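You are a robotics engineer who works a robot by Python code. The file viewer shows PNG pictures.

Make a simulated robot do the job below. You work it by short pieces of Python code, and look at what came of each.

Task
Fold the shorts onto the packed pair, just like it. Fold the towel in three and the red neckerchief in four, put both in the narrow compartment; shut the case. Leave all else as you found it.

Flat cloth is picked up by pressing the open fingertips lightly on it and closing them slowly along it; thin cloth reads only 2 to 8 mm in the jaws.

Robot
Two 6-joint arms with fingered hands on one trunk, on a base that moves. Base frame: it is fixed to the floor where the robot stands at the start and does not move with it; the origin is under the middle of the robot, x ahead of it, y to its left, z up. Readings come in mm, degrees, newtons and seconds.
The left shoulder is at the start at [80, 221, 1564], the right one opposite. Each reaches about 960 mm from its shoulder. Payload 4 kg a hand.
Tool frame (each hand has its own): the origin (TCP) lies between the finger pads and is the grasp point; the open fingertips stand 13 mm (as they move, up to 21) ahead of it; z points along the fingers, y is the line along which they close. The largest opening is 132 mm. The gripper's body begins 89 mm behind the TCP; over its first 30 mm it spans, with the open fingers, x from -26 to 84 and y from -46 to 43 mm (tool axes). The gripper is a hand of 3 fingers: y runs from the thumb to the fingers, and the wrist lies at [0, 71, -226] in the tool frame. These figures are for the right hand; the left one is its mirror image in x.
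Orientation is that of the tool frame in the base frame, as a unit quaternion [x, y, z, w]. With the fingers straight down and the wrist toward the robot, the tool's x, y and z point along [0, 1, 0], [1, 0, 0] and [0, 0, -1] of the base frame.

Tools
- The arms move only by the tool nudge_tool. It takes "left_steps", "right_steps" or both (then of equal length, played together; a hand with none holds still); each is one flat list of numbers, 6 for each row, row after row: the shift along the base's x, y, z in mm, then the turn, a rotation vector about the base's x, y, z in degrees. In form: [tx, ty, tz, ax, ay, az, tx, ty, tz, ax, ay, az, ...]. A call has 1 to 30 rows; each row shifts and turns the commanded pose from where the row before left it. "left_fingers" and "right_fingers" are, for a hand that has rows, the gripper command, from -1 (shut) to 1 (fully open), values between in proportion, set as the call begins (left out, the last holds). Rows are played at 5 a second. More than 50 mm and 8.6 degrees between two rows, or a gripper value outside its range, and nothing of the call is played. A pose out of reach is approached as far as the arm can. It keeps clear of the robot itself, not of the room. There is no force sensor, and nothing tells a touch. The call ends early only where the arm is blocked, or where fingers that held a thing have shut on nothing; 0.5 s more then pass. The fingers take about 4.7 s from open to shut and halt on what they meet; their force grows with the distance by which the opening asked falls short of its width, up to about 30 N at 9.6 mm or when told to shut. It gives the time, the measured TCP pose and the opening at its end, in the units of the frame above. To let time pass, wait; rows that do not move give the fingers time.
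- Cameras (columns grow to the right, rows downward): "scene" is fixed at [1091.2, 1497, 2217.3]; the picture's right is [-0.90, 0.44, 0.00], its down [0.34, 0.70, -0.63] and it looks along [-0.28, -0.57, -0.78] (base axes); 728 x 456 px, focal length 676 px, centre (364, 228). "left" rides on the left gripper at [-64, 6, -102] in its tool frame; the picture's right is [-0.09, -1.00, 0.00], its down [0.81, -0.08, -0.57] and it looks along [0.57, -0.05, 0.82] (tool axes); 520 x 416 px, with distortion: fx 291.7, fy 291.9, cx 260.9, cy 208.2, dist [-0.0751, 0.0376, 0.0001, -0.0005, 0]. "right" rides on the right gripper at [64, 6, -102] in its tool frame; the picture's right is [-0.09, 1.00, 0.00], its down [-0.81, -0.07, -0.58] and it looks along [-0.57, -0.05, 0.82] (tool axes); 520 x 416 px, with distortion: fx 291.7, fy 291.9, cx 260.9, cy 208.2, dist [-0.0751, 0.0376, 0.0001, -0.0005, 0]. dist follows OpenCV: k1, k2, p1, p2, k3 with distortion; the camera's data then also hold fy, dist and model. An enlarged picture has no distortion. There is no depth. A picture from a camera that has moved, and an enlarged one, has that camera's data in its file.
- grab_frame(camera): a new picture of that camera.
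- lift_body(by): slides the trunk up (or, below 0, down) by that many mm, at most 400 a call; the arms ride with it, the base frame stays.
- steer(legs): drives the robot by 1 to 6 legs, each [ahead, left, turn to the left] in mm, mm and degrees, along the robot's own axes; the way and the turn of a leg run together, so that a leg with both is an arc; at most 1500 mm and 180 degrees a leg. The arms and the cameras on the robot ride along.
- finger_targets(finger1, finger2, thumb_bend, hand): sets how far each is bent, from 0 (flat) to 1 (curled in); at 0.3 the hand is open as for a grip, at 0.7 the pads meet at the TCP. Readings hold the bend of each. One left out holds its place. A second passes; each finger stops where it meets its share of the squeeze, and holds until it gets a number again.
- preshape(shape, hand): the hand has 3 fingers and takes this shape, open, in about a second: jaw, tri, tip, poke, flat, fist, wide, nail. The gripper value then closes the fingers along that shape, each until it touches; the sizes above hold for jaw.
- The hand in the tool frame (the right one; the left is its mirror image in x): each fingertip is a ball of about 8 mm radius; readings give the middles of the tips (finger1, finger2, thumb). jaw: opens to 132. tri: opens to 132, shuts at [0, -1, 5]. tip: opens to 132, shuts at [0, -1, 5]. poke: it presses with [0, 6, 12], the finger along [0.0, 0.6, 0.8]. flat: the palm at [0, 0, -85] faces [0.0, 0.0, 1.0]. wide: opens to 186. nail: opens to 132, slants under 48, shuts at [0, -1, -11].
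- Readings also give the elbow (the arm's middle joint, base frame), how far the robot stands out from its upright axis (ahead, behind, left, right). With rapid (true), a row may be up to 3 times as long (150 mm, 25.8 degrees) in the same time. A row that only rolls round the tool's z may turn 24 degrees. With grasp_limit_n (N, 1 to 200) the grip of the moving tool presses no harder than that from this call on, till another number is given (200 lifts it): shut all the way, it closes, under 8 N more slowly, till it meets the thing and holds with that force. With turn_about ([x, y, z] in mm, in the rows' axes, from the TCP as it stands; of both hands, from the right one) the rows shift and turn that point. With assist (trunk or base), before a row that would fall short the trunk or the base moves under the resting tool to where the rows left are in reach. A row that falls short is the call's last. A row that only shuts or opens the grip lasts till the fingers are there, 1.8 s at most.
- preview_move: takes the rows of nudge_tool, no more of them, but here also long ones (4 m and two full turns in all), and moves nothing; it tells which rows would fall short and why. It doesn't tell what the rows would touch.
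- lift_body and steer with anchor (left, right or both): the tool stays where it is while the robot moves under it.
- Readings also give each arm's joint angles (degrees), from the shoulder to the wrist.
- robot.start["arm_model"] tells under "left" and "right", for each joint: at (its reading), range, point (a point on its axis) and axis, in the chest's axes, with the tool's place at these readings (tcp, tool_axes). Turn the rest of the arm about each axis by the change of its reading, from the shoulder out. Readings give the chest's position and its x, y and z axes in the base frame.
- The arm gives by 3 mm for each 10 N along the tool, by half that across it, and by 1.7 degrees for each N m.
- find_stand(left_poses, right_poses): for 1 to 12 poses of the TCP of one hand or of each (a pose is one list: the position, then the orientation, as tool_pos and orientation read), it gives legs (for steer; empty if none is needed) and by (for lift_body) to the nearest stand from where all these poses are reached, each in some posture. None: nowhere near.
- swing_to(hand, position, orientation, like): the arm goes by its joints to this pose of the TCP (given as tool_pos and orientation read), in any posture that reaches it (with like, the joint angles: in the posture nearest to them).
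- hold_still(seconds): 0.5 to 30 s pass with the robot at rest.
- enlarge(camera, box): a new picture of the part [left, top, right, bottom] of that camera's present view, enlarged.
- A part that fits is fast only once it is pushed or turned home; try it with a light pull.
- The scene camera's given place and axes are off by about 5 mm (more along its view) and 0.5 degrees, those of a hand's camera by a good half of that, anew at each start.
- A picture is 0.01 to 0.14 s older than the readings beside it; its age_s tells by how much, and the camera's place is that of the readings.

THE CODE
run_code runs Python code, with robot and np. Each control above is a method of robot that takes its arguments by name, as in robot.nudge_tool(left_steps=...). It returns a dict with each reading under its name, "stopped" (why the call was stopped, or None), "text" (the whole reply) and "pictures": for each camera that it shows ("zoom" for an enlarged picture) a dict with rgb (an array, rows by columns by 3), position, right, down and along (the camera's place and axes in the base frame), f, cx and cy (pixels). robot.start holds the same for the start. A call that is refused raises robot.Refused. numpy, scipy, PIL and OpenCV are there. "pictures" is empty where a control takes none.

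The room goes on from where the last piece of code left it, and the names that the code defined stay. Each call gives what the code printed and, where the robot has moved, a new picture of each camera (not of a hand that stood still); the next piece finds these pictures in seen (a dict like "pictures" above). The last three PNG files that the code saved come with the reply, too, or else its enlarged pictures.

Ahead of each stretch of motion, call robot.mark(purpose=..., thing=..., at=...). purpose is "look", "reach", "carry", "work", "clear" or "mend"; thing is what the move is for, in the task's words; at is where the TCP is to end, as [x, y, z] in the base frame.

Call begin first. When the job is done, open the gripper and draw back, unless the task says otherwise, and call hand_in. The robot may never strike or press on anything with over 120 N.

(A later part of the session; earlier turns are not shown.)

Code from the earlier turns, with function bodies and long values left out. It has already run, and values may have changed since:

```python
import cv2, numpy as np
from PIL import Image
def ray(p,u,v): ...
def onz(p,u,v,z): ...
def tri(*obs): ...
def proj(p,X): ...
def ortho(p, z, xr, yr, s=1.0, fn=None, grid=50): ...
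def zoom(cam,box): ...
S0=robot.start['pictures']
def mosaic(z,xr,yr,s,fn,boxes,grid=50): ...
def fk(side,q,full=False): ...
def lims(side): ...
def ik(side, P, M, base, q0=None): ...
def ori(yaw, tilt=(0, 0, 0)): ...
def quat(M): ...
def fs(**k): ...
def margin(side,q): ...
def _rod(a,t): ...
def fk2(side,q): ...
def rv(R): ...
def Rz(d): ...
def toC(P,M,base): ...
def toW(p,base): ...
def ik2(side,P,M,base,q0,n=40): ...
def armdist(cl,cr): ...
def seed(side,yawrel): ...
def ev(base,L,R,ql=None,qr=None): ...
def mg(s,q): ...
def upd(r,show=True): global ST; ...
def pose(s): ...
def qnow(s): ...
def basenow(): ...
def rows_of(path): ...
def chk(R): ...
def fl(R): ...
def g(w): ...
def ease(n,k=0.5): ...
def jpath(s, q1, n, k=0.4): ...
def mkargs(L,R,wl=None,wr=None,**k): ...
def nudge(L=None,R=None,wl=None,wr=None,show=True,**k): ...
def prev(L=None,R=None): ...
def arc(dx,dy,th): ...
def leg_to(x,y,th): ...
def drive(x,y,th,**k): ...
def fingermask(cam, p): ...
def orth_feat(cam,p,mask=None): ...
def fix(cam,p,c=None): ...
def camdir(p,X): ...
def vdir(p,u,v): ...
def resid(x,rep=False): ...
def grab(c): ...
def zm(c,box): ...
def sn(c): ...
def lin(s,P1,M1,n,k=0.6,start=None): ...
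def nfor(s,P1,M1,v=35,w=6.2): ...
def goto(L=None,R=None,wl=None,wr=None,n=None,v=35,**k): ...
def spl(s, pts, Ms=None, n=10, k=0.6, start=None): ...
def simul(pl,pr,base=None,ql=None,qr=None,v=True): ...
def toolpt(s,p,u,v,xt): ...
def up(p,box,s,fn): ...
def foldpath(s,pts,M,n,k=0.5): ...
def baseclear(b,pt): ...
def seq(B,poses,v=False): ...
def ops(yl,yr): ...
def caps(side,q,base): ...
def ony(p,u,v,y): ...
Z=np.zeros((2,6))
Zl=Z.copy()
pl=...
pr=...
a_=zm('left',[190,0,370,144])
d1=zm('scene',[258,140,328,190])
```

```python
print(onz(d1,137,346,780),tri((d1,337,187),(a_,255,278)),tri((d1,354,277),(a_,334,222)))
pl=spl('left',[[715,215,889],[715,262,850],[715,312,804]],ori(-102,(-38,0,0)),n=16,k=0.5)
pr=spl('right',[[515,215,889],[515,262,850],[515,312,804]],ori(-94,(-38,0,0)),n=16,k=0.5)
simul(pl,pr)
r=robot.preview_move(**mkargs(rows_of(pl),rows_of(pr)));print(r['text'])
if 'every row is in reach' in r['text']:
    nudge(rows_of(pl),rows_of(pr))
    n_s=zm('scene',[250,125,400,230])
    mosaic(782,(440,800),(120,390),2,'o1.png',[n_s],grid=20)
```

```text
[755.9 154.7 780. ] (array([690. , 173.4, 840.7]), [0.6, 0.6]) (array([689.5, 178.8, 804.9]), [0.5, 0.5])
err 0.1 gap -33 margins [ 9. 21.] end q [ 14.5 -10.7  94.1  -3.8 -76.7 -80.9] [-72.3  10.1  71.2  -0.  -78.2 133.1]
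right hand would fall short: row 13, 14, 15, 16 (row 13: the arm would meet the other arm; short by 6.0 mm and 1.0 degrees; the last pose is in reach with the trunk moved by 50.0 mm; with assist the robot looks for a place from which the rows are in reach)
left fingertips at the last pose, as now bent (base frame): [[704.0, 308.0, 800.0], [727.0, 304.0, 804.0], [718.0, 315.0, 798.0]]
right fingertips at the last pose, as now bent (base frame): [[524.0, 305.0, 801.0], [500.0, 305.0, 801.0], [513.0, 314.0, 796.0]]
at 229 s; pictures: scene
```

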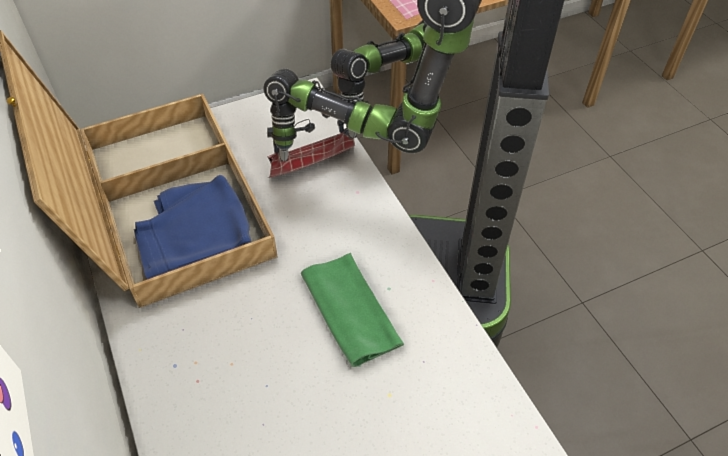

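```python
b=basenow();drive(b[0],b[1]+42,b[2])
y0=(pose('left')[0][1]+pose('right')[0][1])/2;xl=pose('left')[0][0];xr=pose('right')[0][0]
pl=spl('left',[[xl,y0+50,852],[xl,y0+100,804]],ori(-102,(-32,0,0)),n=12,k=0.6)
pr=spl('right',[[xr,y0+50,852],[xr,y0+100,804]],ori(-94,(-30,0,0)),n=12,k=0.6)
simul(pl,pr)
r=robot.preview_move(**mkargs(rows_of(pl),rows_of(pr)));print(r['text'])
if 'every row is in reach' in r['text']:
    nudge(rows_of(pl),rows_of(pr))
    n_s=zm('scene',[250,125,400,230])
    mosaic(782,(440,800),(120,390),2,'o1.png',[n_s],grid=20)
```

```text
t 234.3 stopped None base [223.3, 384.6, -32.2] chest z 1475.8
  left [714.8, 222.0, 895.5] w 0.0 q [-12.7, 3.8, 0.0, 97.1, -19.1, -105.9, -61.6] tips [[-12.2, 2.8, 6.7], [11.4, 3.9, 6.2], [0.5, -6.9, 4.7]]
  right [516.5, 221.9, 896.7] w 0.0 q [-46.3, -5.4, 0.0, 107.5, 16.8, -93.9, 110.7] tips [[12.5, 3.0, 6.5], [-13.0, 4.9, 5.7], [0.1, -6.0, 4.6]]
err 0.1 gap -6 margins [ 9. 21.] end q [  5.7  -7.8  92.6 -10.1 -81.5 -72. ] [-65.3   4.2  80.2   7.2 -77.  125.2]
every row is in reach
left fingertips at the last pose, as now bent (base frame): [[702.0, 319.0, 800.0], [725.0, 314.0, 803.0], [716.0, 327.0, 797.0]]
right fingertips at the last pose, as now bent (base frame): [[528.0, 316.0, 801.0], [504.0, 316.0, 801.0], [516.0, 325.0, 797.0]]
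t 238.1 stopped None base [223.3, 384.6, -32.2] chest z 1475.8
  left [714.3, 323.6, 804.0] w 0.0 q [5.5, -7.9, 0.0, 93.1, -9.9, -81.7, -71.7] tips [[-12.2, 2.8, 6.7], [11.4, 3.9, 6.2], [0.5, -6.9, 4.7]]
  right [517.7, 322.9, 805.0] w 0.0 q [-64.9, 3.9, 0.0, 81.0, 7.2, -77.3, 124.8] tips [[12.5, 3.0, 6.5], [-13.0, 4.9, 5.7], [0.1, -6.0, 4.6]]
at 239 s; pictures: scene, right, left, o1.png
```

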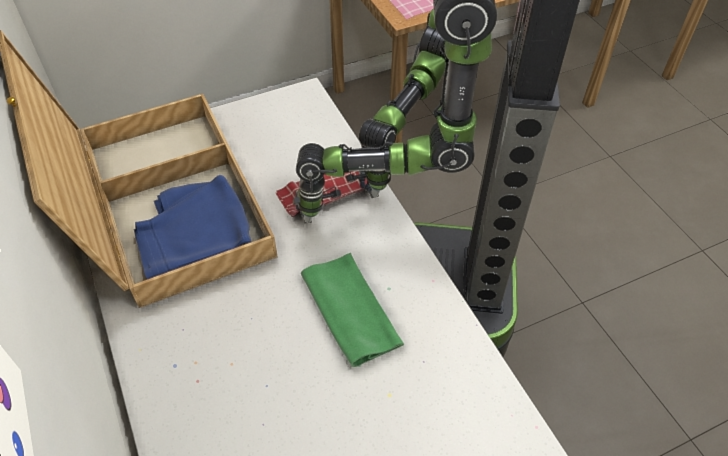

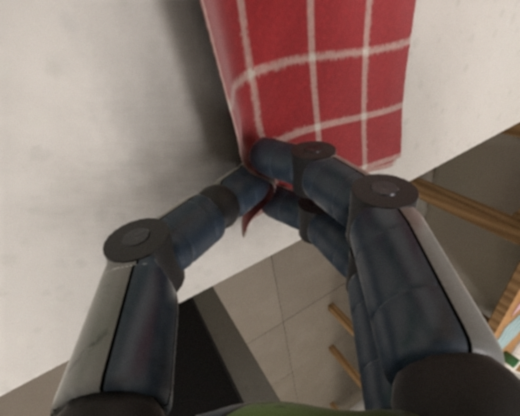

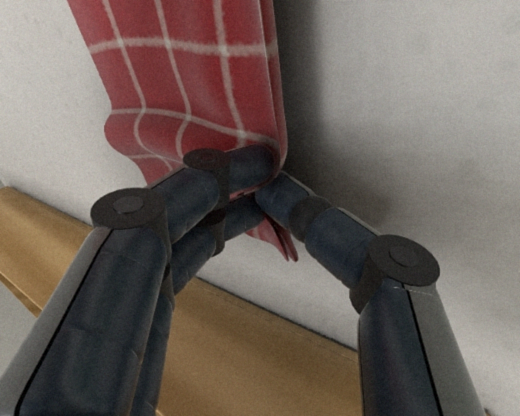

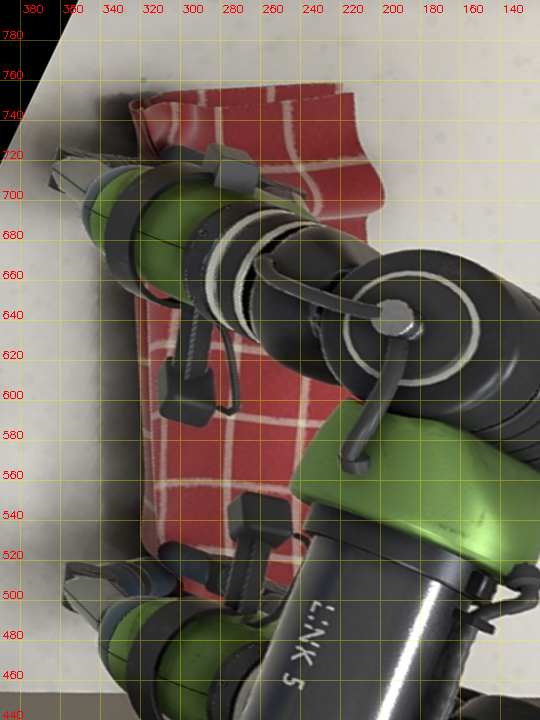

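```python
pl=spl('left',[[714,333,802],[714,364,798.5]],[ori(-100,(-22,0,0)),ori(-99,(-4,0,0))],n=9,k=0.3);pl=[pl[0]]*1+pl
pr=spl('right',[[517,333,802],[517,364,798.5]],[ori(-94,(-21,0,0)),ori(-94,(-4,0,0))],n=9,k=0.3);pr=[pr[0]]*1+pr
simul(pl,pr);print(chk(rows_of(pl)))
r=robot.preview_move(**mkargs(rows_of(pl),rows_of(pr)));print(r['text'])
if 'every row is in reach' in r['text']:
    robot.mark(purpose='work',thing='red neckerchief',at=[714,364,798])
    nudge(rows_of(pl),rows_of(pr),wl=16,wr=16)
```

```text
err 0.0 gap -7 margins [14. 38.] end q [  -4.4   -1.4   85.5  -32.3 -100.5  -63.6] [-56.9  -0.4  84.5  33.6 -68.5 110.4]
(np.float64(5.2037990360386335), np.float64(4.655174192998109))
every row is in reach
left fingertips at the last pose, as now bent (base frame): [[702.0, 362.0, 793.0], [725.0, 357.0, 793.0], [715.0, 370.0, 794.0]]
right fingertips at the last pose, as now bent (base frame): [[527.0, 359.0, 792.0], [503.0, 359.0, 792.0], [516.0, 369.0, 792.0]]
t 246.5 stopped None base [223.3, 384.6, -32.2] chest z 1475.8
  left [714.8, 363.6, 798.8] w 15.3 q [-5.0, -1.2, 0.0, 85.6, -32.5, -101.0, -63.2] tips [[-11.2, 15.6, 4.9], [12.0, 16.0, 5.0], [0.0, -17.1, 3.9]]
  right [515.4, 363.8, 797.9] w 15.6 q [-56.9, -0.9, 0.0, 85.3, 33.0, -68.8, 110.5] tips [[11.9, 15.6, 4.3], [-12.1, 16.3, 4.9], [0.2, -16.0, 3.5]]
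at 246 s; pictures: scene, right, left
```

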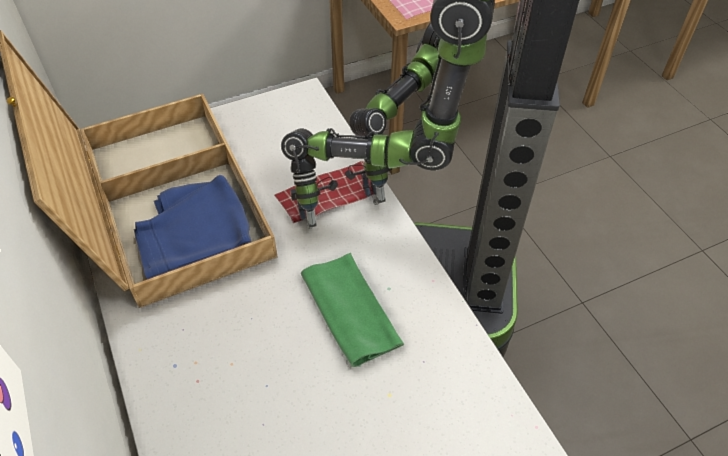

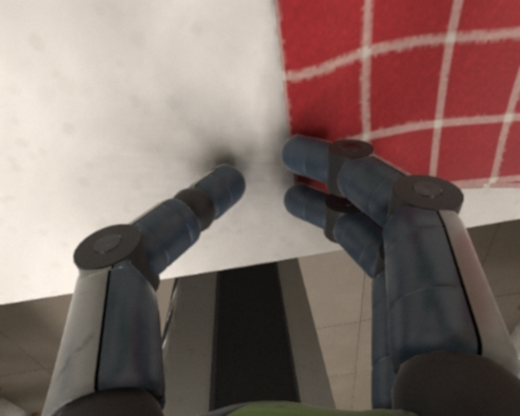

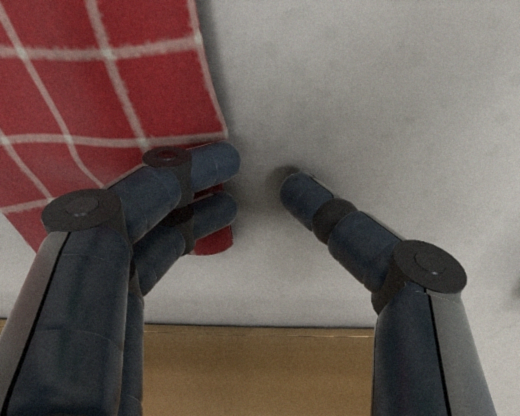

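```python
pl=spl('left',[[714,364,822],[708,358,862],[670,348,882],[625,335,872]],[ori(-101,(-5,0,0)),ori(-121,(-5,0,0)),ori(-156,(-2,0,0)),ori(-192)],n=18,k=0.5)
pr=spl('right',[[516,360,824],[525,315,865],[572,250,882],[619,226,872]],[ori(-95,(-4,0,0)),ori(-108,(-3,0,0)),ori(-138,(0,0,0)),ori(-160)],n=18,k=0.5)
simul(pl,pr);print(chk(rows_of(pl)),chk(rows_of(pr)))
r=robot.preview_move(**mkargs(rows_of(pl),rows_of(pr)));print(r['text'])
if 'every row is in reach' in r['text'] and chk(rows_of(pl))[1]<8.6:
    robot.mark(purpose='reach',thing='red neckerchief',at=[620,330,793])
    nudge(rows_of(pl),rows_of(pr),wl=42,wr=42)
    n_s=zm('scene',[250,125,400,240])
    ims=[]
    for p in (n_s,grab('left'),grab('right')):
        ims.append(ortho(p,782,(440,800),(160,400),2,None,20))
    Image.fromarray(np.hstack(ims)).save('oo.png')
```

```text
err 0.1 gap 16 margins [13.  7.] end q [ -18.4  -23.3  116.3  -26.8  -62.7 -135.4] [-39.4  -0.1  95.7   9.9 -56.8 164.8]
(np.float64(11.335255558046864), np.float64(8.614093351711682)) (np.float64(16.357791858082493), np.float64(5.695587769127206))
every row is in reach
left fingertips at the last pose, as now bent (base frame): [[611.0, 350.0, 867.0], [606.0, 326.0, 867.0], [641.0, 331.0, 868.0]]
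right fingertips at the last pose, as now bent (base frame): [[608.0, 209.0, 867.0], [600.0, 232.0, 867.0], [635.0, 232.0, 868.0]]
at 246 s; pictures: scene
```

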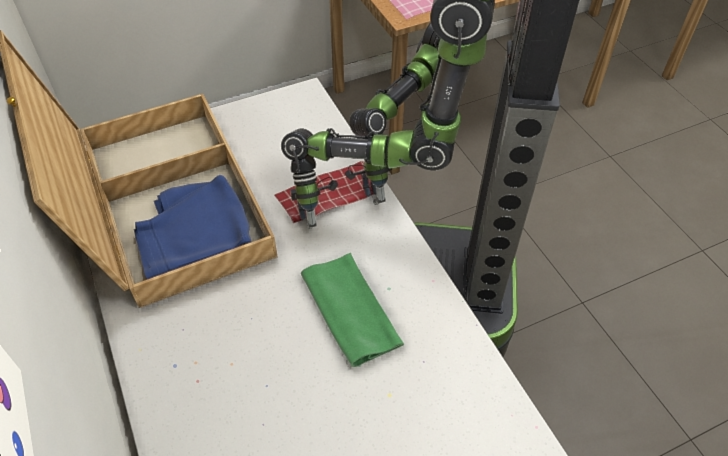

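```python
pl=spl('left',[[714,364,822],[708,358,862],[670,348,882],[625,335,872]],[ori(-101,(-5,0,0)),ori(-121,(-5,0,0)),ori(-156,(-2,0,0)),ori(-192)],n=19,k=0.5)
pr=spl('right',[[516,360,824],[525,315,865],[572,250,882],[619,226,872]],[ori(-95,(-4,0,0)),ori(-108,(-3,0,0)),ori(-138,(0,0,0)),ori(-160)],n=19,k=0.5)
robot.mark(purpose='reach',thing='red neckerchief',at=[620,330,793])
nudge(rows_of(pl),rows_of(pr),wl=42,wr=42)
n_s=zm('scene',[250,125,400,240])
ims=[]
for p in (n_s,grab('left'),grab('right')):
    ims.append(ortho(p,782,(440,800),(160,400),2,None,20))
Image.fromarray(np.hstack(ims)).save('oo.png')
```

```text
t 251.7 stopped None base [223.3, 384.6, -32.2] chest z 1475.8
  left [624.7, 335.4, 872.4] w 40.4 q [-18.7, -23.0, 0.0, 116.5, -26.7, -63.2, -135.0] tips [[-12.7, 29.4, 6.4], [11.4, 28.9, 5.1], [-1.0, -29.7, 5.1]]
  right [618.1, 225.7, 871.6] w 41.0 q [-38.9, -0.6, 0.0, 96.4, 10.4, -56.6, 163.6] tips [[12.2, 28.1, 5.1], [-11.6, 29.7, 5.6], [-0.2, -30.4, 3.8]]
at 252 s; pictures: scene, right, left, oo.png
```

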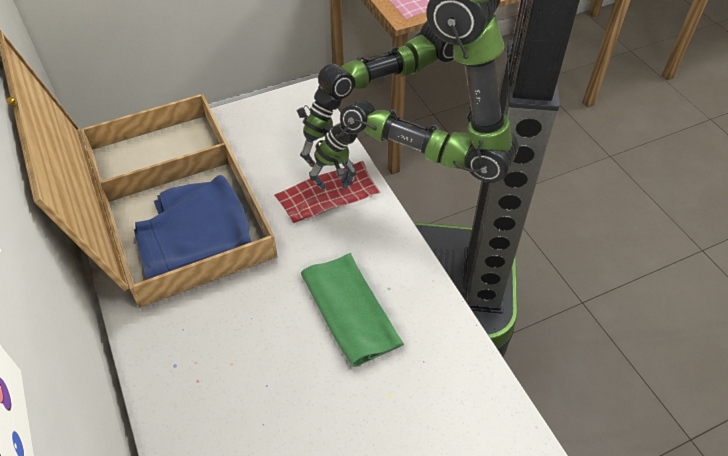

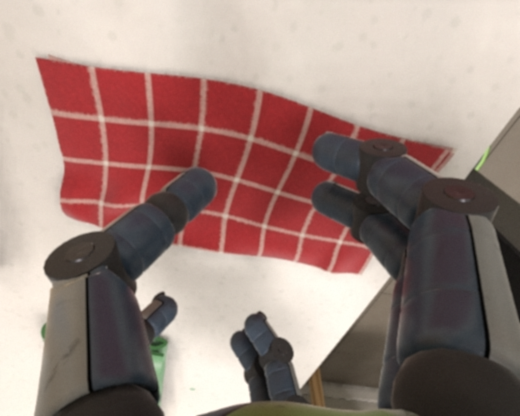

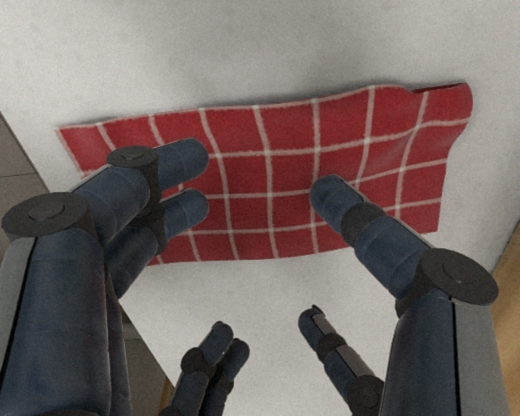

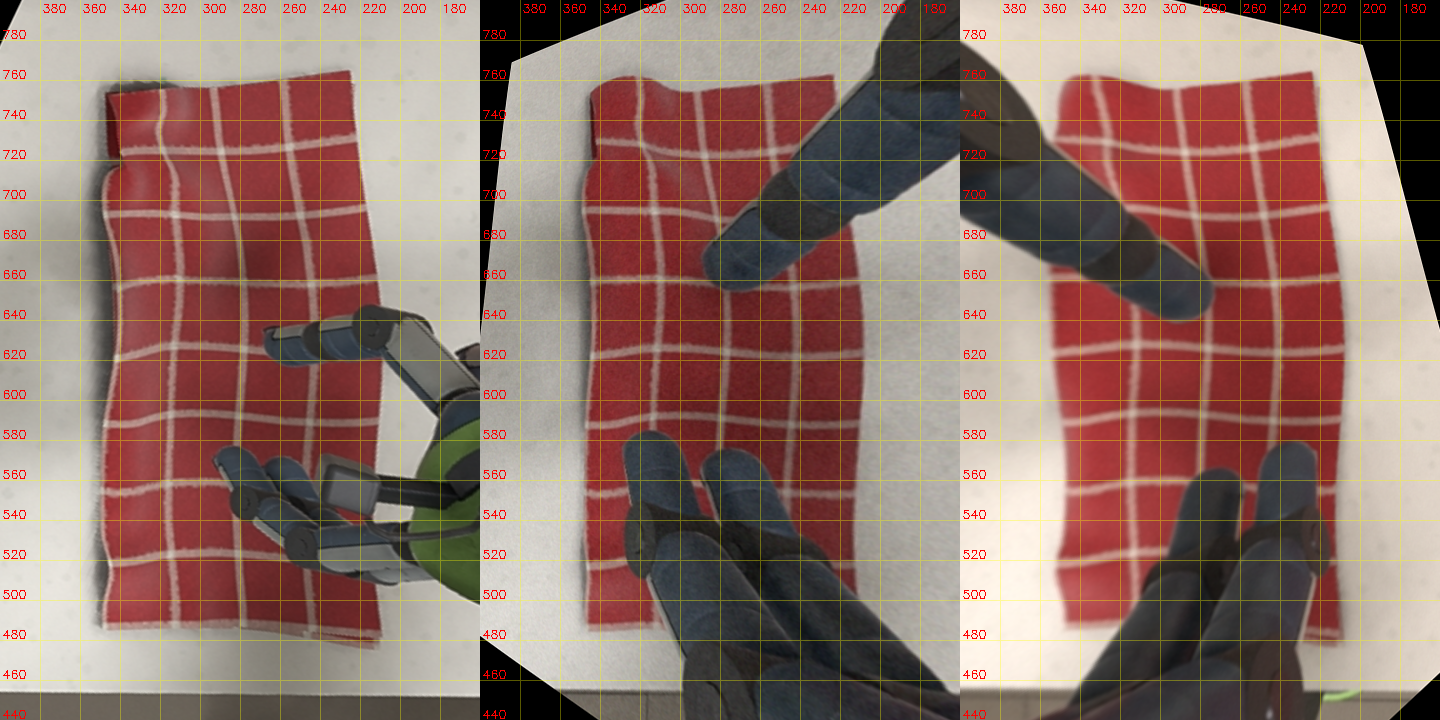

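```python
ML=ori(-191,(0,1,0));MR=ori(-163,(0,1,0))
pl=spl('left',[[623,328,820],[622.5,326,792.5]],ML,n=7,k=0.9);pr=spl('right',[[622,230,820],[622.5,231,792.5]],MR,n=7,k=0.9)
simul(pl,pr)
r=robot.preview_move(**mkargs(rows_of(pl),rows_of(pr)));print(r['text'])
if 'every row is in reach' in r['text']:
    nudge(rows_of(pl),rows_of(pr))
```

```text
err 0.1 gap 19 margins [30.  4.] end q [ -19.8  -20.   100.8  -30.6  -53.6 -126.5] [-40.6   2.6  79.5   8.3 -43.8 167.5]
every row is in reach
left fingertips at the last pose, as now bent (base frame): [[596.0, 343.0, 786.0], [591.0, 319.0, 787.0], [651.0, 320.0, 787.0]]
right fingertips at the last pose, as now bent (base frame): [[599.0, 211.0, 788.0], [592.0, 234.0, 788.0], [652.0, 240.0, 788.0]]
t 253.8 stopped None base [223.3, 384.6, -32.2] chest z 1476.0
  left [622.5, 325.8, 795.1] w 41.1 q [-20.7, -19.9, 0.0, 101.2, -31.8, -54.2, -125.2] tips [[-12.3, 28.9, 4.8], [11.4, 28.9, 5.1], [-0.3, -29.0, 4.0]]
  right [623.5, 231.7, 795.1] w 41.5 q [-40.2, 2.6, 0.0, 80.1, 8.4, -44.1, 167.3] tips [[12.2, 28.1, 5.1], [-11.6, 29.7, 5.6], [0.1, -29.6, 4.3]]
at 254 s; pictures: scene, right, left
```

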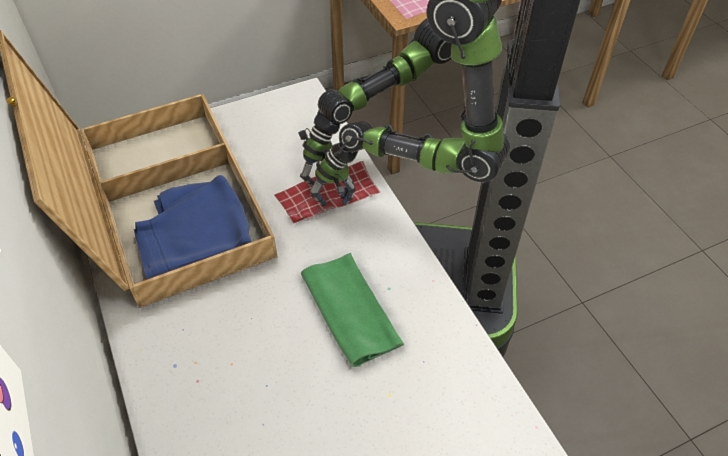

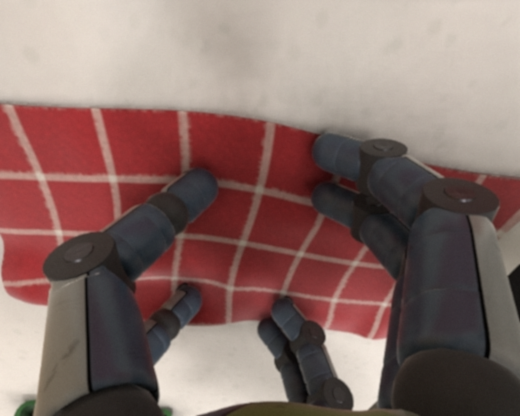

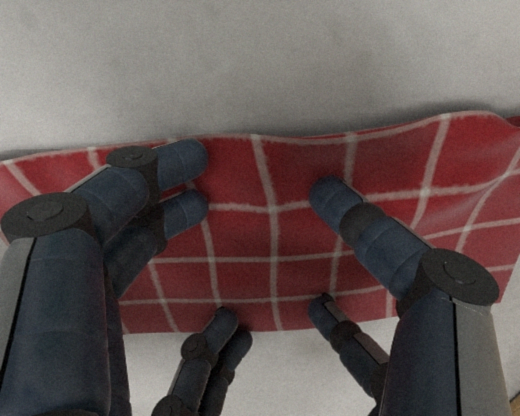

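```python
Z=np.zeros((2,6))
nudge(Z,Z,wl=0,wr=0)
n_s=zm('scene',[260,140,400,240]);a_=zm('left',[150,90,370,330]);b_=zm('right',[150,90,370,330])
```

```text
t 256.6 stopped None base [223.3, 384.6, -32.2] chest z 1475.8
  left [622.8, 323.9, 795.1] w 0.0 q [-20.7, -19.6, 0.0, 101.1, -31.3, -54.4, -125.6] tips [[-11.7, 4.5, 5.9], [12.3, 2.6, 4.9], [-0.2, -11.2, 2.4]]
  right [623.5, 232.4, 795.3] w 0.0 q [-40.2, 2.6, 0.0, 80.2, 8.6, -44.4, 167.2] tips [[11.6, 3.5, 4.5], [-12.1, 2.0, 4.8], [-0.4, -10.3, 4.7]]
at 257 s; pictures: scene, right, left, 326_zoom.png, 327_zoom.png, 328_zoom.png
```

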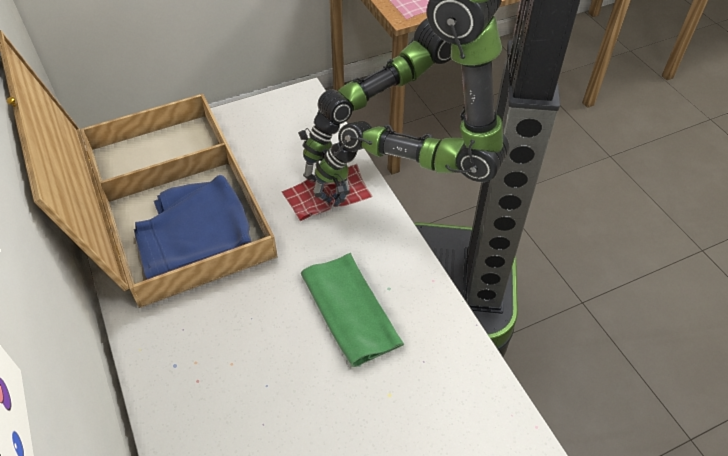

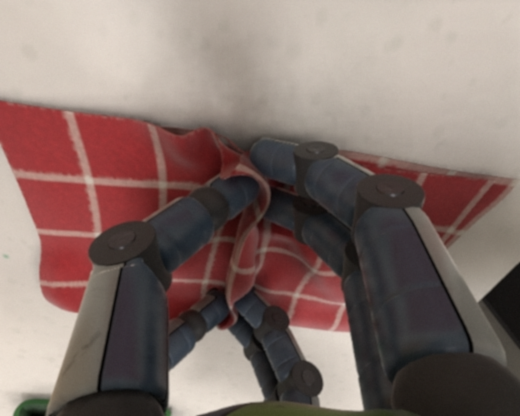

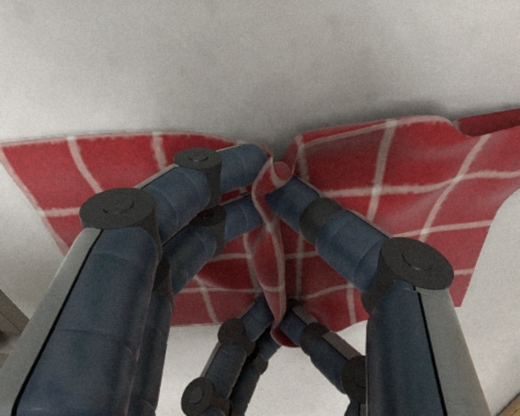

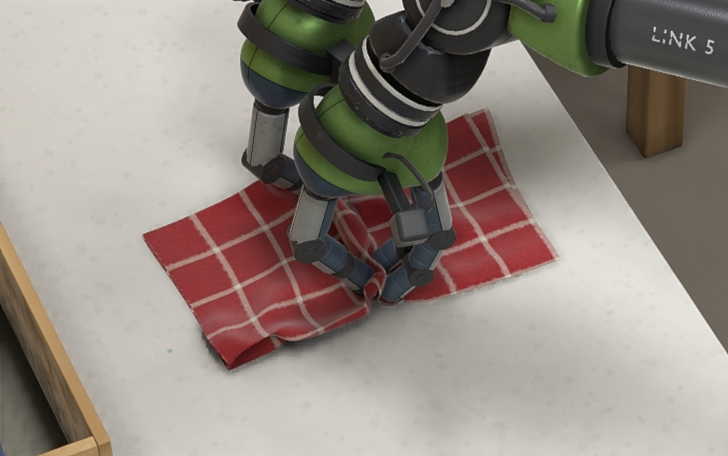

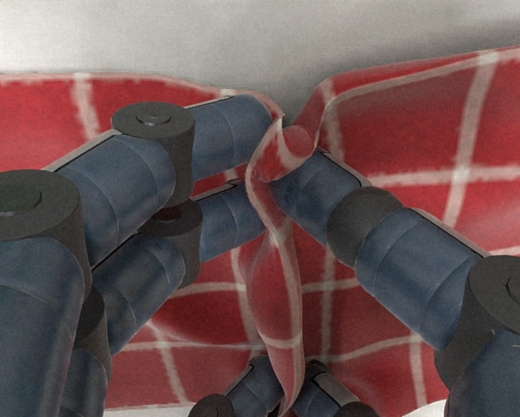

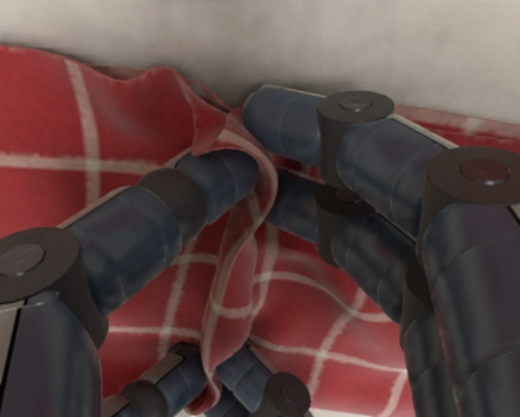

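```python
robot.mark(purpose='work',thing='red neckerchief',at=[610,326,800])
pl=spl('left',[[660,326,845],[730,327,905],[772,327,925]],ori(-190,(0,-10,0)),n=11);pr=spl('right',[[660,231,845],[730,230,905],[772,230,925]],ori(-164,(0,-10,0)),n=11)
simul(pl,pr)
r=robot.preview_move(**mkargs(rows_of(pl),rows_of(pr)));print(r['text'])
if 'every row is in reach' in r['text']:
    nudge(rows_of(pl),rows_of(pr))
    n_s=zm('scene',[240,130,340,230])
```

```text
err 0.1 gap 16 margins [22.  4.] end q [  -4.3   -9.7  111.7  -25.   -58.5 -149.5] [-38.8  17.8  79.1   7.2 -47.8 167.2]
every row is in reach
left fingertips at the last pose, as now bent (base frame): [[770.0, 342.0, 916.0], [767.0, 318.0, 916.0], [782.0, 327.0, 921.0]]
right fingertips at the last pose, as now bent (base frame): [[773.0, 216.0, 919.0], [767.0, 240.0, 917.0], [782.0, 232.0, 920.0]]
t 259.6 stopped None base [223.3, 384.6, -32.2] chest z 1475.8
  left [771.6, 327.8, 922.3] w 0.0 q [-4.9, -9.7, 0.0, 111.7, -25.7, -58.6, -148.5] tips [[-11.9, 4.8, 4.5], [12.3, 2.6, 4.9], [-0.2, -11.2, 2.4]]
  right [771.9, 231.8, 922.7] w 0.0 q [-38.7, 17.7, 0.0, 79.4, 7.3, -48.1, 166.9] tips [[12.1, 0.3, 4.4], [-12.1, 2.0, 4.8], [-0.5, -8.8, 2.9]]
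at 260 s; pictures: scene, right, left, 332_zoom.png
```

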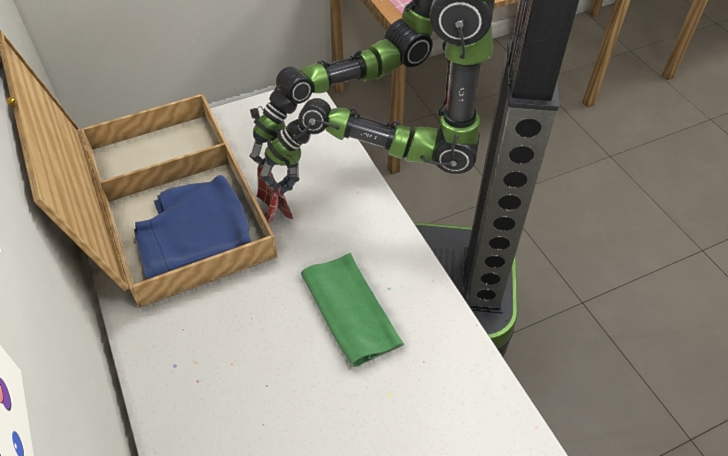

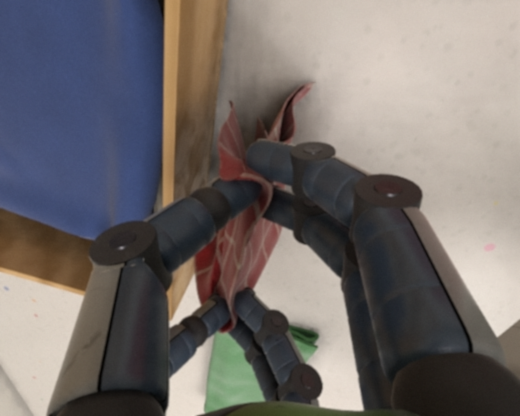

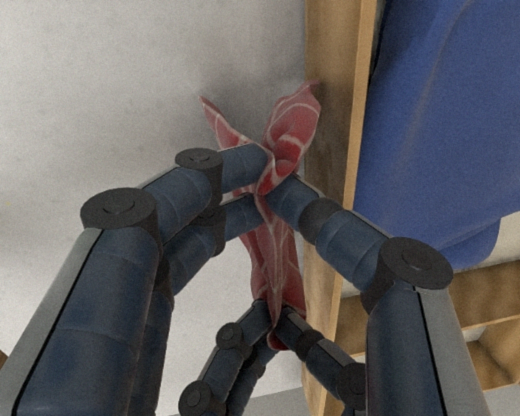

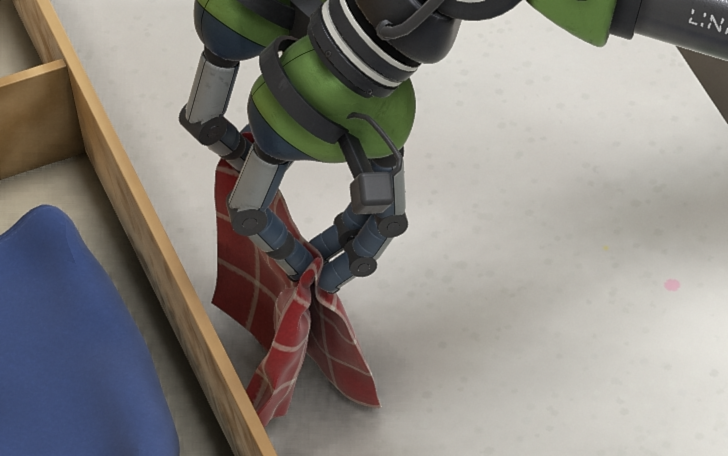

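```python
pL=sn('left');pR=sn('right')
print('near-left',tri((n_s,380,407),(pL,200,96)),'far-left',tri((n_s,286,415),(pL,318,82)))
print('far-right',tri((n_s,212,301),(pR,231,101)),'near-right',[onz(pR,312,83,z) for z in(795,805)])
```

```text
near-left (array([749.5, 337.1, 786. ]), [0.5, 0.5]) far-left (array([817.9, 354.2, 838.5]), [8.0, 8.0])
far-right (array([816.1, 232.7, 808.7]), [0.4, 0.4]) near-right [array([760.8, 209. , 795. ]), array([761.1, 207.3, 805. ])]
at 260 s; pictures: none, as the robot has not moved
```

```python
Ms_l=[ori(-190,(0,-11,0)),ori(-190,(0,-14,0)),ori(-190,(0,-17,0)),ori(-190,(0,-20,0))];Ms_r=[ori(-164,(0,-11,0)),ori(-164,(0,-14,0)),ori(-164,(0,-17,0)),ori(-164,(0,-20,0))]
pl=spl('left',[[745,327,908],[700,327,896],[650,327,852],[600,327,805]],Ms_l,n=17,k=0.5);pr=spl('right',[[745,230,908],[700,230,896],[650,230,852],[600,230,805]],Ms_r,n=17,k=0.5)
ql,qr=simul(pl,pr)
pl2=spl('left',[[590,327,803],[560,327,800]],[ori(-190,(0,-14,0)),ori(-190,(0,0,0))],n=8,k=0.3,start=pl[-1]);pr2=spl('right',[[590,230,803],[560,230,800]],[ori(-164,(0,-14,0)),ori(-164,(0,0,0))],n=8,k=0.3,start=pr[-1])
simul(pl2,pr2,None,ql,qr)
r=robot.preview_move(**mkargs(rows_of(pl+pl2[1:]),rows_of(pr+pr2[1:])));print(r['text'])
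if 'every row is in reach' in r['text']:
    nudge(rows_of(pl),rows_of(pr))
    n_s=zm('scene',[270,140,390,240])
```

```text
err 0.1 gap 20 margins [23.  0.] end q [-43.7 -25.2  99.7 -63.3 -63.9 -90.7] [-43.5 -11.4  89.4   1.7 -18.7 171.9]
err 0.0 gap 21 margins [40.  0.] end q [ -34.7  -25.3  105.5  -37.6  -61.6 -110.3] [-42.3  -7.8  91.6   5.5 -44.2 171.6]
every row is in reach
left fingertips at the last pose, as now bent (base frame): [[557.0, 341.0, 795.0], [555.0, 317.0, 795.0], [570.0, 326.0, 797.0]]
right fingertips at the last pose, as now bent (base frame): [[562.0, 215.0, 796.0], [554.0, 238.0, 795.0], [568.0, 229.0, 797.0]]
t 268.8 stopped None base [223.3, 384.6, -32.2] chest z 1475.8
  left [600.3, 325.5, 805.4] w 0.0 q [-44.0, -24.7, 0.0, 99.6, -63.5, -64.2, -90.8] tips [[-11.9, 4.8, 4.5], [12.3, 2.6, 4.9], [-0.2, -11.2, 2.4]]
  right [599.1, 229.0, 805.1] w 0.0 q [-42.6, -11.7, 0.0, 89.9, 4.4, -18.8, 168.7] tips [[12.1, 0.3, 4.4], [-12.1, 2.0, 4.8], [-0.5, -8.8, 2.9]]
at 269 s; pictures: scene, right, left, 336_zoom.png
```

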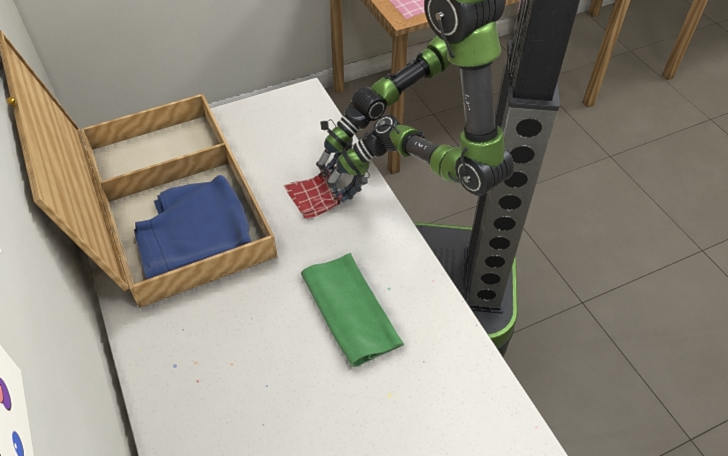

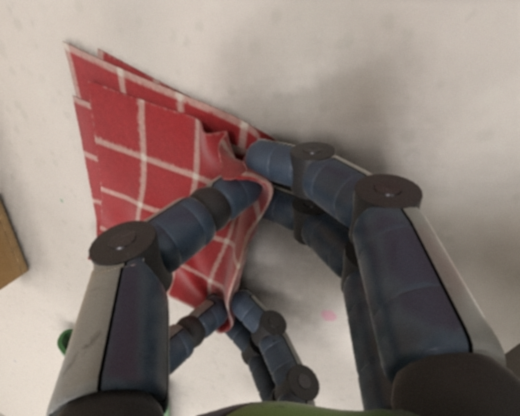

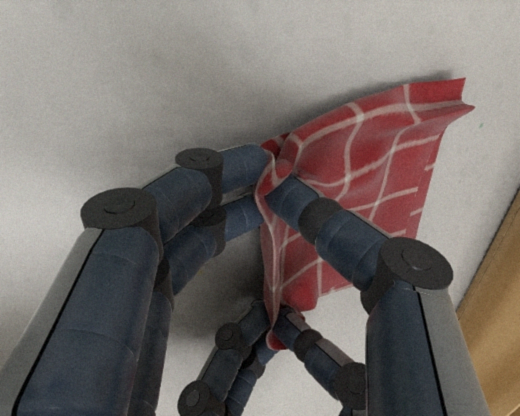

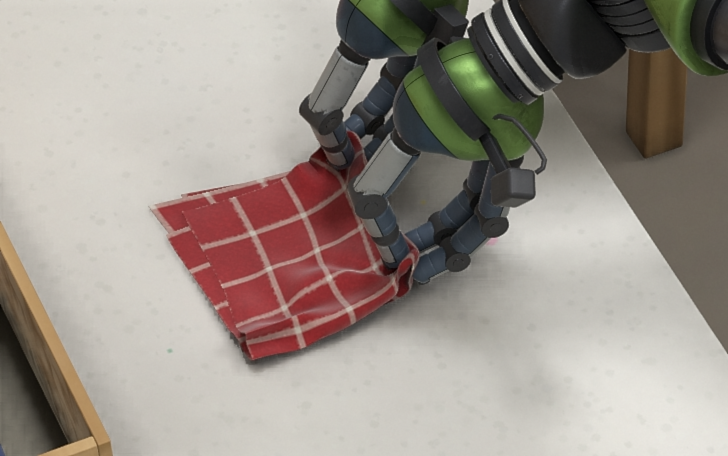

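```python
pl=spl('left',[[590,327,803.5],[558,327,800]],[ori(-190,(0,-14,0)),ori(-190,(0,0,0))],n=8,k=0.3);pl=[pl[0]]+pl
pr=spl('right',[[590,230,803.5],[558,230,800]],[ori(-163,(0,-14,0)),ori(-162,(0,0,0))],n=8,k=0.3);pr=[pr[0]]+pr
pl+=lin('left',[560,335,870],None,5,start=pl[-1])[1:];pr+=lin('right',[560,222,870],ori(-158),5,start=pr[-1])[1:]
simul(pl,pr)
r=robot.preview_move(**mkargs(rows_of(pl),rows_of(pr)));print(r['text'])
if 'every row is in reach' in r['text']:
    nudge(rows_of(pl),rows_of(pr),wl=16,wr=16)
    n_s=zm('scene',[270,140,390,240])
    ims=[ortho(p,784,(520,780),(160,400),2,None,20) for p in (n_s,grab('left'),grab('right'))]
    Image.fromarray(np.hstack(ims)).save('oo.png')
```

```text
err 0.0 gap 21 margins [28.  1.] end q [ -33.7  -28.4  119.2  -34.5  -69.7 -118. ] [-39.6  -9.  104.5  11.2 -57.1 162.6]
every row is in reach
left fingertips at the last pose, as now bent (base frame): [[557.0, 350.0, 865.0], [554.0, 326.0, 865.0], [570.0, 336.0, 867.0]]
right fingertips at the last pose, as now bent (base frame): [[564.0, 209.0, 866.0], [554.0, 231.0, 865.0], [569.0, 224.0, 867.0]]
t 272.9 stopped None base [223.3, 384.6, -32.2] chest z 1475.8
  left [559.3, 337.7, 869.2] w 17.2 q [-34.6, -28.1, 0.0, 119.1, -35.3, -70.6, -117.1] tips [[-12.3, 15.7, 4.5], [12.4, 16.5, 4.3], [0.0, -18.7, 3.8]]
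  right [560.0, 220.1, 869.7] w 16.4 q [-38.9, -9.4, 0.0, 105.0, 11.4, -56.8, 161.6] tips [[11.8, 16.2, 6.5], [-12.0, 15.8, 5.6], [0.0, -16.9, 4.2]]
at 273 s; pictures: scene, right, left, oo.png
```

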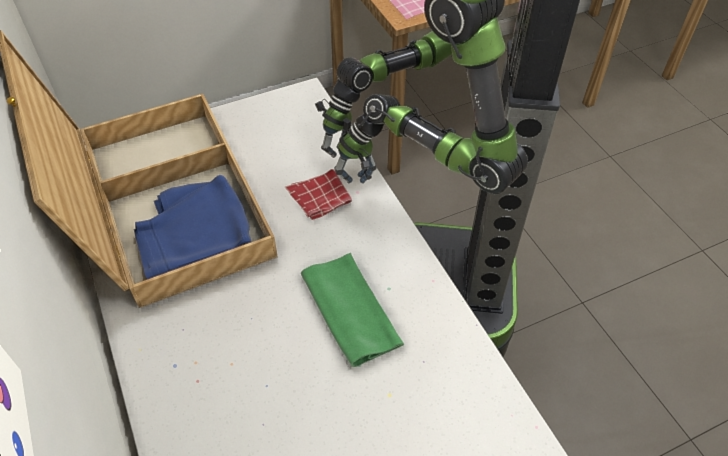

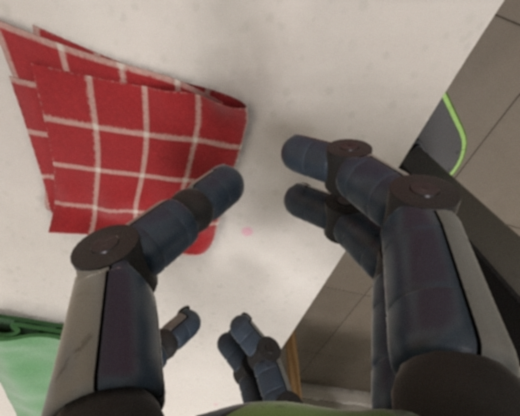

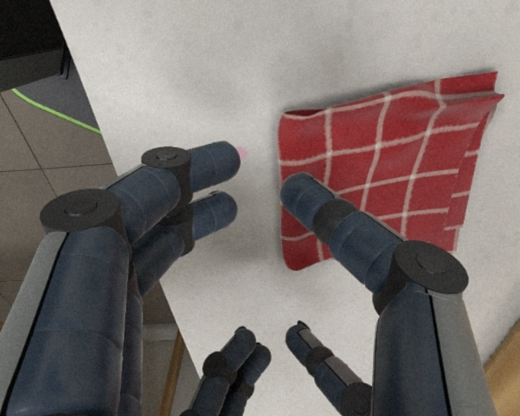

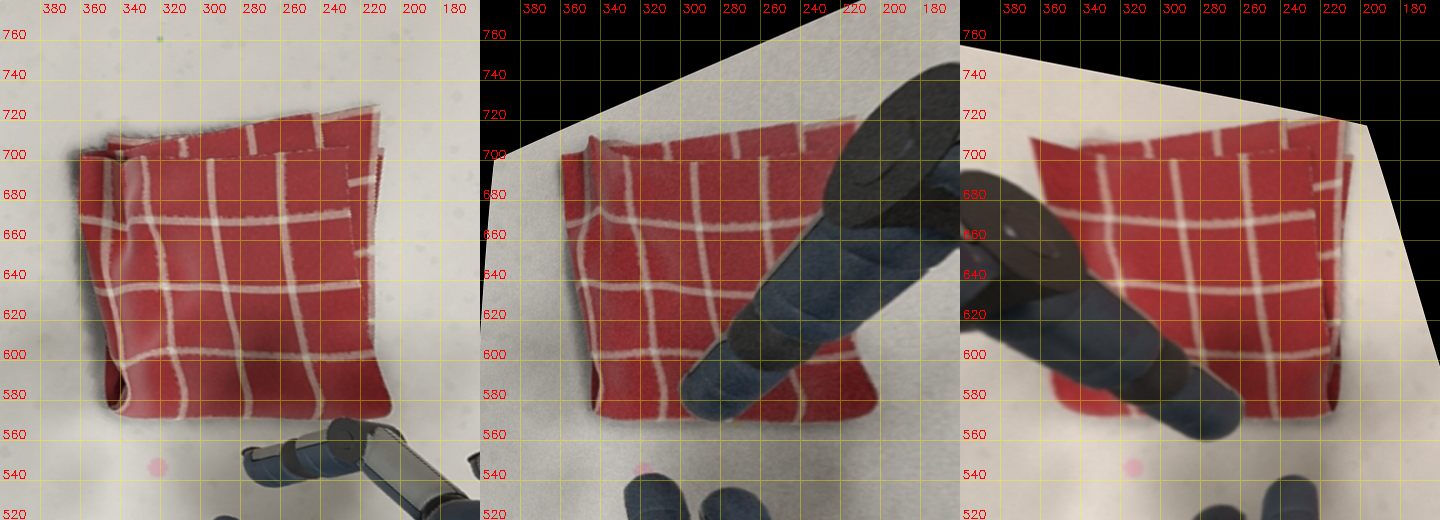

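```python
k1=zm('scene',[0,20,90,130]);k2=zm('scene',[0,170,150,310])
for nm,uv,y in (('lid top far corner',(3,33),-179),('lid top near corner',(33,203),437),('hinge near',(128,289),437),('knob',(11,101),129)):
    print(nm,ony(fix('scene',S0['scene']),*uv,y))
def ev1(s,B,P,yaw,tilt=(0,0,0),q0=None):
    if q0 is None:q0=seed(s,yaw-B[2])
    return ik2(s,P,ori(yaw,tilt),B,q0)
for B in [(415,170,-30,1479),(420,190,-25,1479),(430,200,-20,1479),(405,150,-35,1479)]:
    print(B,'leg',round(baseclear(B,(495,-178))),'col',round(448-(B[0]+130*abs(np.sin(np.radians(B[2])))-68*np.cos(np.radians(B[2])))))
    seq(B,[(([1150,-58,1160],-180,(0,-8,0)),([690,-150,950],-150,(0,0,0))),(([1175,-58,1030],-180,(0,-8,0)),([690,-150,950],-150,(0,0,0))),(([930,-58,815],-180,(0,0,0)),([690,-150,950],-150,(0,0,0))),
       (([950,250,1050],-170,(0,0,0)),([1130,-58,935],-175,(0,0,0))),(([950,250,1050],-170,(0,0,0)),([975,-58,822],-175,(0,0,0)))],True)
```

```text
lid top far corner [1279.  -179.  1220.4]
lid top near corner [1296.9  437.  1225.5]
hinge near [1207.2  437.   869.7]
knob [1291.1  129.  1243.4]
(415, 170, -30, 1479) leg 48 col 27
[  -9.9   42.2   79.6  -28.7  -82.5 -146.7] [ -4.2 -14.1 122.4  32.3 -84.3 127.9] 11 247
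[  -8.4   39.3   62.2  -30.8  -64.3 -137.6] [ -4.2 -14.1 122.4  32.3 -84.3 127.9] 11 248
[ -25.1   13.8   68.7  -36.4  -62.5 -113.4] [ -4.2 -14.1 122.4  32.3 -84.3 127.9] 11 106
(420, 190, -25, 1479) leg 72 col 35
[ -16.8   46.8   70.7  -30.2  -79.7 -143.1] [  6.6 -16.3 124.2  34.4 -86.9 123.2] 9 269
[ -15.3   45.7   50.7  -33.4  -60.9 -132.6] [  6.6 -16.3 124.2  34.4 -86.9 123.2] 9 266
[ -31.6   20.2   59.6  -37.7  -61.2 -110.2] [  6.6 -16.3 124.2  34.4 -86.9 123.2] 9 106
(430, 200, -20, 1479) leg 91 col 37
[ -23.1   50.3   63.9  -31.3  -77.4 -140.3] [ 17.1 -19.6 126.7  36.2 -89.4 118.4] 5 286
[ -21.6   51.    40.7  -35.7  -57.7 -128.2] [ 17.1 -19.6 126.7  36.2 -89.4 118.4] 5 278
[ -37.6   24.9   52.2  -38.8  -59.7 -107.5] [ 17.1 -19.6 126.7  36.2 -89.4 118.4] 5 107
[  -5.4   -0.7  127.3  -21.8  -92.3 -152.3] [-17.4  45.9  36.4   7.2 -42.9 168.9] 3 196
[  -5.4   -0.7  127.3  -21.8  -92.3 -152.3] [-16.6  16.   66.9   7.9 -43.6 167.8] 4 235
(405, 150, -35, 1479) leg 34 col 24
[  -2.2   38.7   86.2  -26.8  -84.3 -150.2] [-14.3 -10.7 119.4  30.2 -82.1 132.3] 14 225
[  -0.7   34.9   70.   -28.4  -65.9 -141.8] [-14.3 -10.7 119.4  30.2 -82.1 132.3] 14 230
[ -17.6    8.6   75.7  -35.1  -62.5 -116.9] [-14.3 -10.7 119.4  30.2 -82.1 132.3] 14 104
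at 273 s; pictures: 344_zoom.png, 345_zoom.png
```

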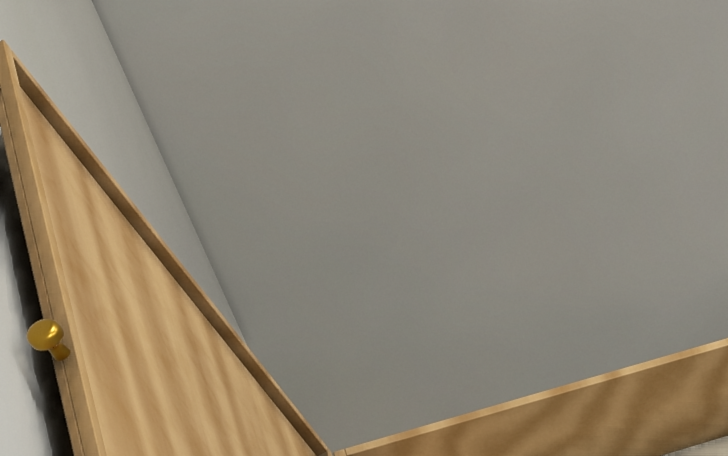

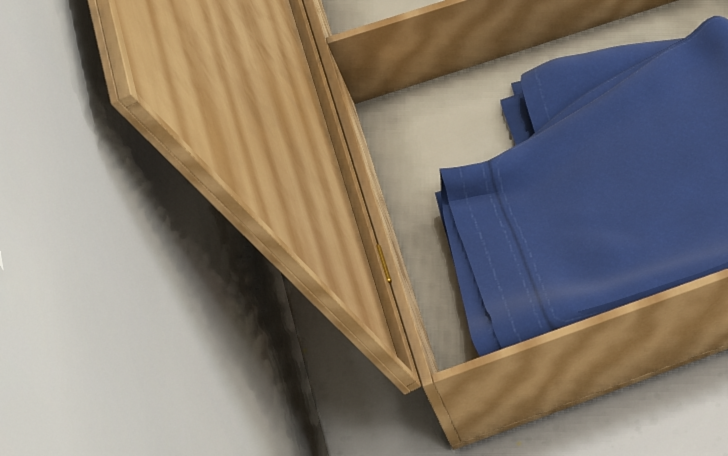

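```python
ML=ori(-92,(-0.7,0,0));MR=ori(-161,(0,0.7,0))
pl=spl('left',[[620,430,885],[705,530,875],[729,555,835],[729,555,799]],[ori(-155),ori(-108),ML,ML],n=20,k=0.6)
pr=spl('right',[[590,262,855],[603,277,822],[603,277,794.5]],MR,n=12,k=0.8);pr=[pr[0]]*8+pr
simul(pl,pr);print(chk(rows_of(pl)))
r=robot.preview_move(**mkargs(rows_of(pl),rows_of(pr)));print(r['text'])
if 'every row is in reach' in r['text'] and chk(rows_of(pl))[1]<8.6:
    robot.mark(purpose='reach',thing='towel',at=[729,555,799])
    nudge(rows_of(pl),rows_of(pr),wl=58,wr=42)
```

```text
err 0.1 gap 40 margins [22. -3.] end q [ 24.9  -8.3  92.  -39.2 -88.6 -82. ] [-47.6   0.8  81.7   3.7 -43.5 174.7]
(np.float64(22.283645884336376), np.float64(7.691258524844353))
every row is in reach
left fingertips at the last pose, as now bent (base frame): [[716.0, 539.0, 794.0], [740.0, 538.0, 794.0], [730.0, 573.0, 795.0]]
right fingertips at the last pose, as now bent (base frame): [[592.0, 260.0, 789.0], [585.0, 283.0, 790.0], [620.0, 283.0, 790.0]]
t 277.6 stopped None base [223.3, 384.7, -32.2] chest z 1476.0
  left [730.2, 555.5, 801.5] w 57.6 q [24.4, -8.2, 0.0, 92.6, -39.1, -89.4, -81.8] tips [[-12.4, 36.0, 5.0], [11.7, 35.5, 5.1], [-1.0, -37.9, 4.0]]
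  right [604.2, 275.9, 795.9] w 42.6 q [-46.6, 0.8, 0.0, 82.3, 5.3, -43.8, 172.6] tips [[12.6, 28.9, 5.6], [-12.0, 28.8, 5.1], [-0.3, -29.6, 4.0]]
at 278 s; pictures: scene, right, left
```

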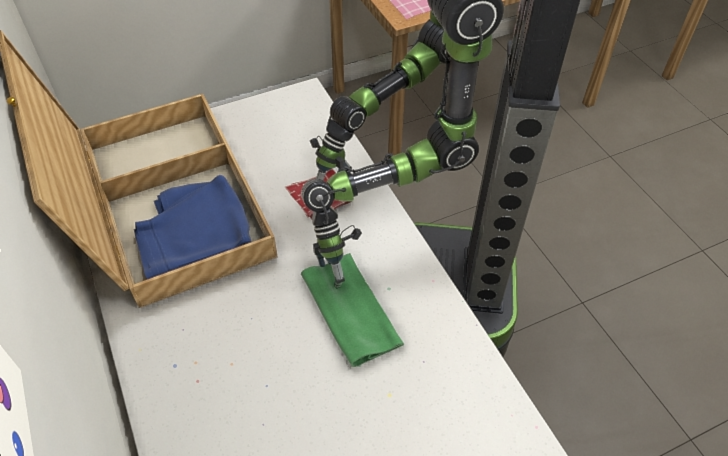

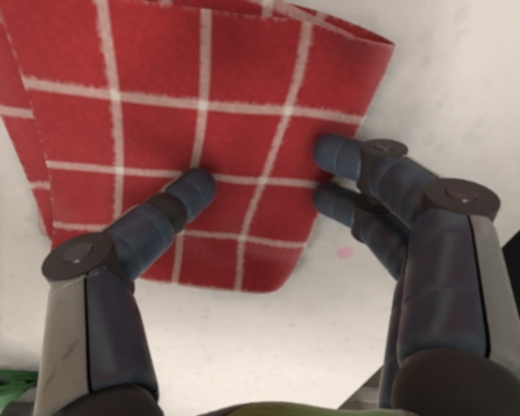

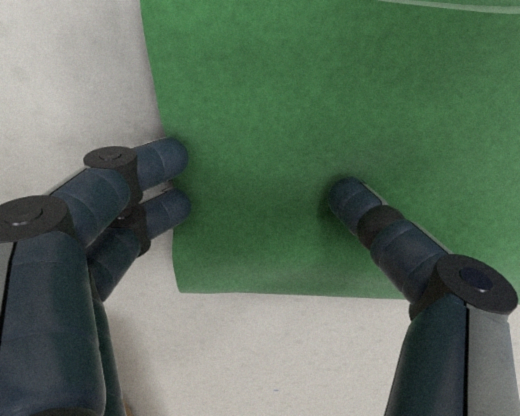

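```python
Z=np.zeros((10,6));Zr=Z.copy();Zr[0,2]=-1.2;Zr[0,5]=2.0
nudge(Z,Zr,wl=0,wr=0)
a_=zm('left',[150,60,370,300]);b_=zm('right',[150,60,370,300])
```

```text
t 280.3 stopped None base [223.3, 384.6, -32.2] chest z 1475.9
  left [729.7, 554.3, 802.3] w 18.9 q [24.4, -8.4, 0.0, 92.9, -39.0, -89.5, -81.8] tips [[-12.3, 14.3, 6.9], [12.6, 14.8, 5.4], [-0.5, -22.6, 3.6]]
  right [604.6, 277.2, 796.1] w 1.6 q [-46.7, 0.9, 0.0, 82.2, 6.4, -44.0, 170.5] tips [[12.4, 5.0, 5.1], [-11.9, 3.9, 5.0], [0.0, -12.7, 3.1]]
at 280 s; pictures: scene, right, left, 350_zoom.png, 351_zoom.png
```

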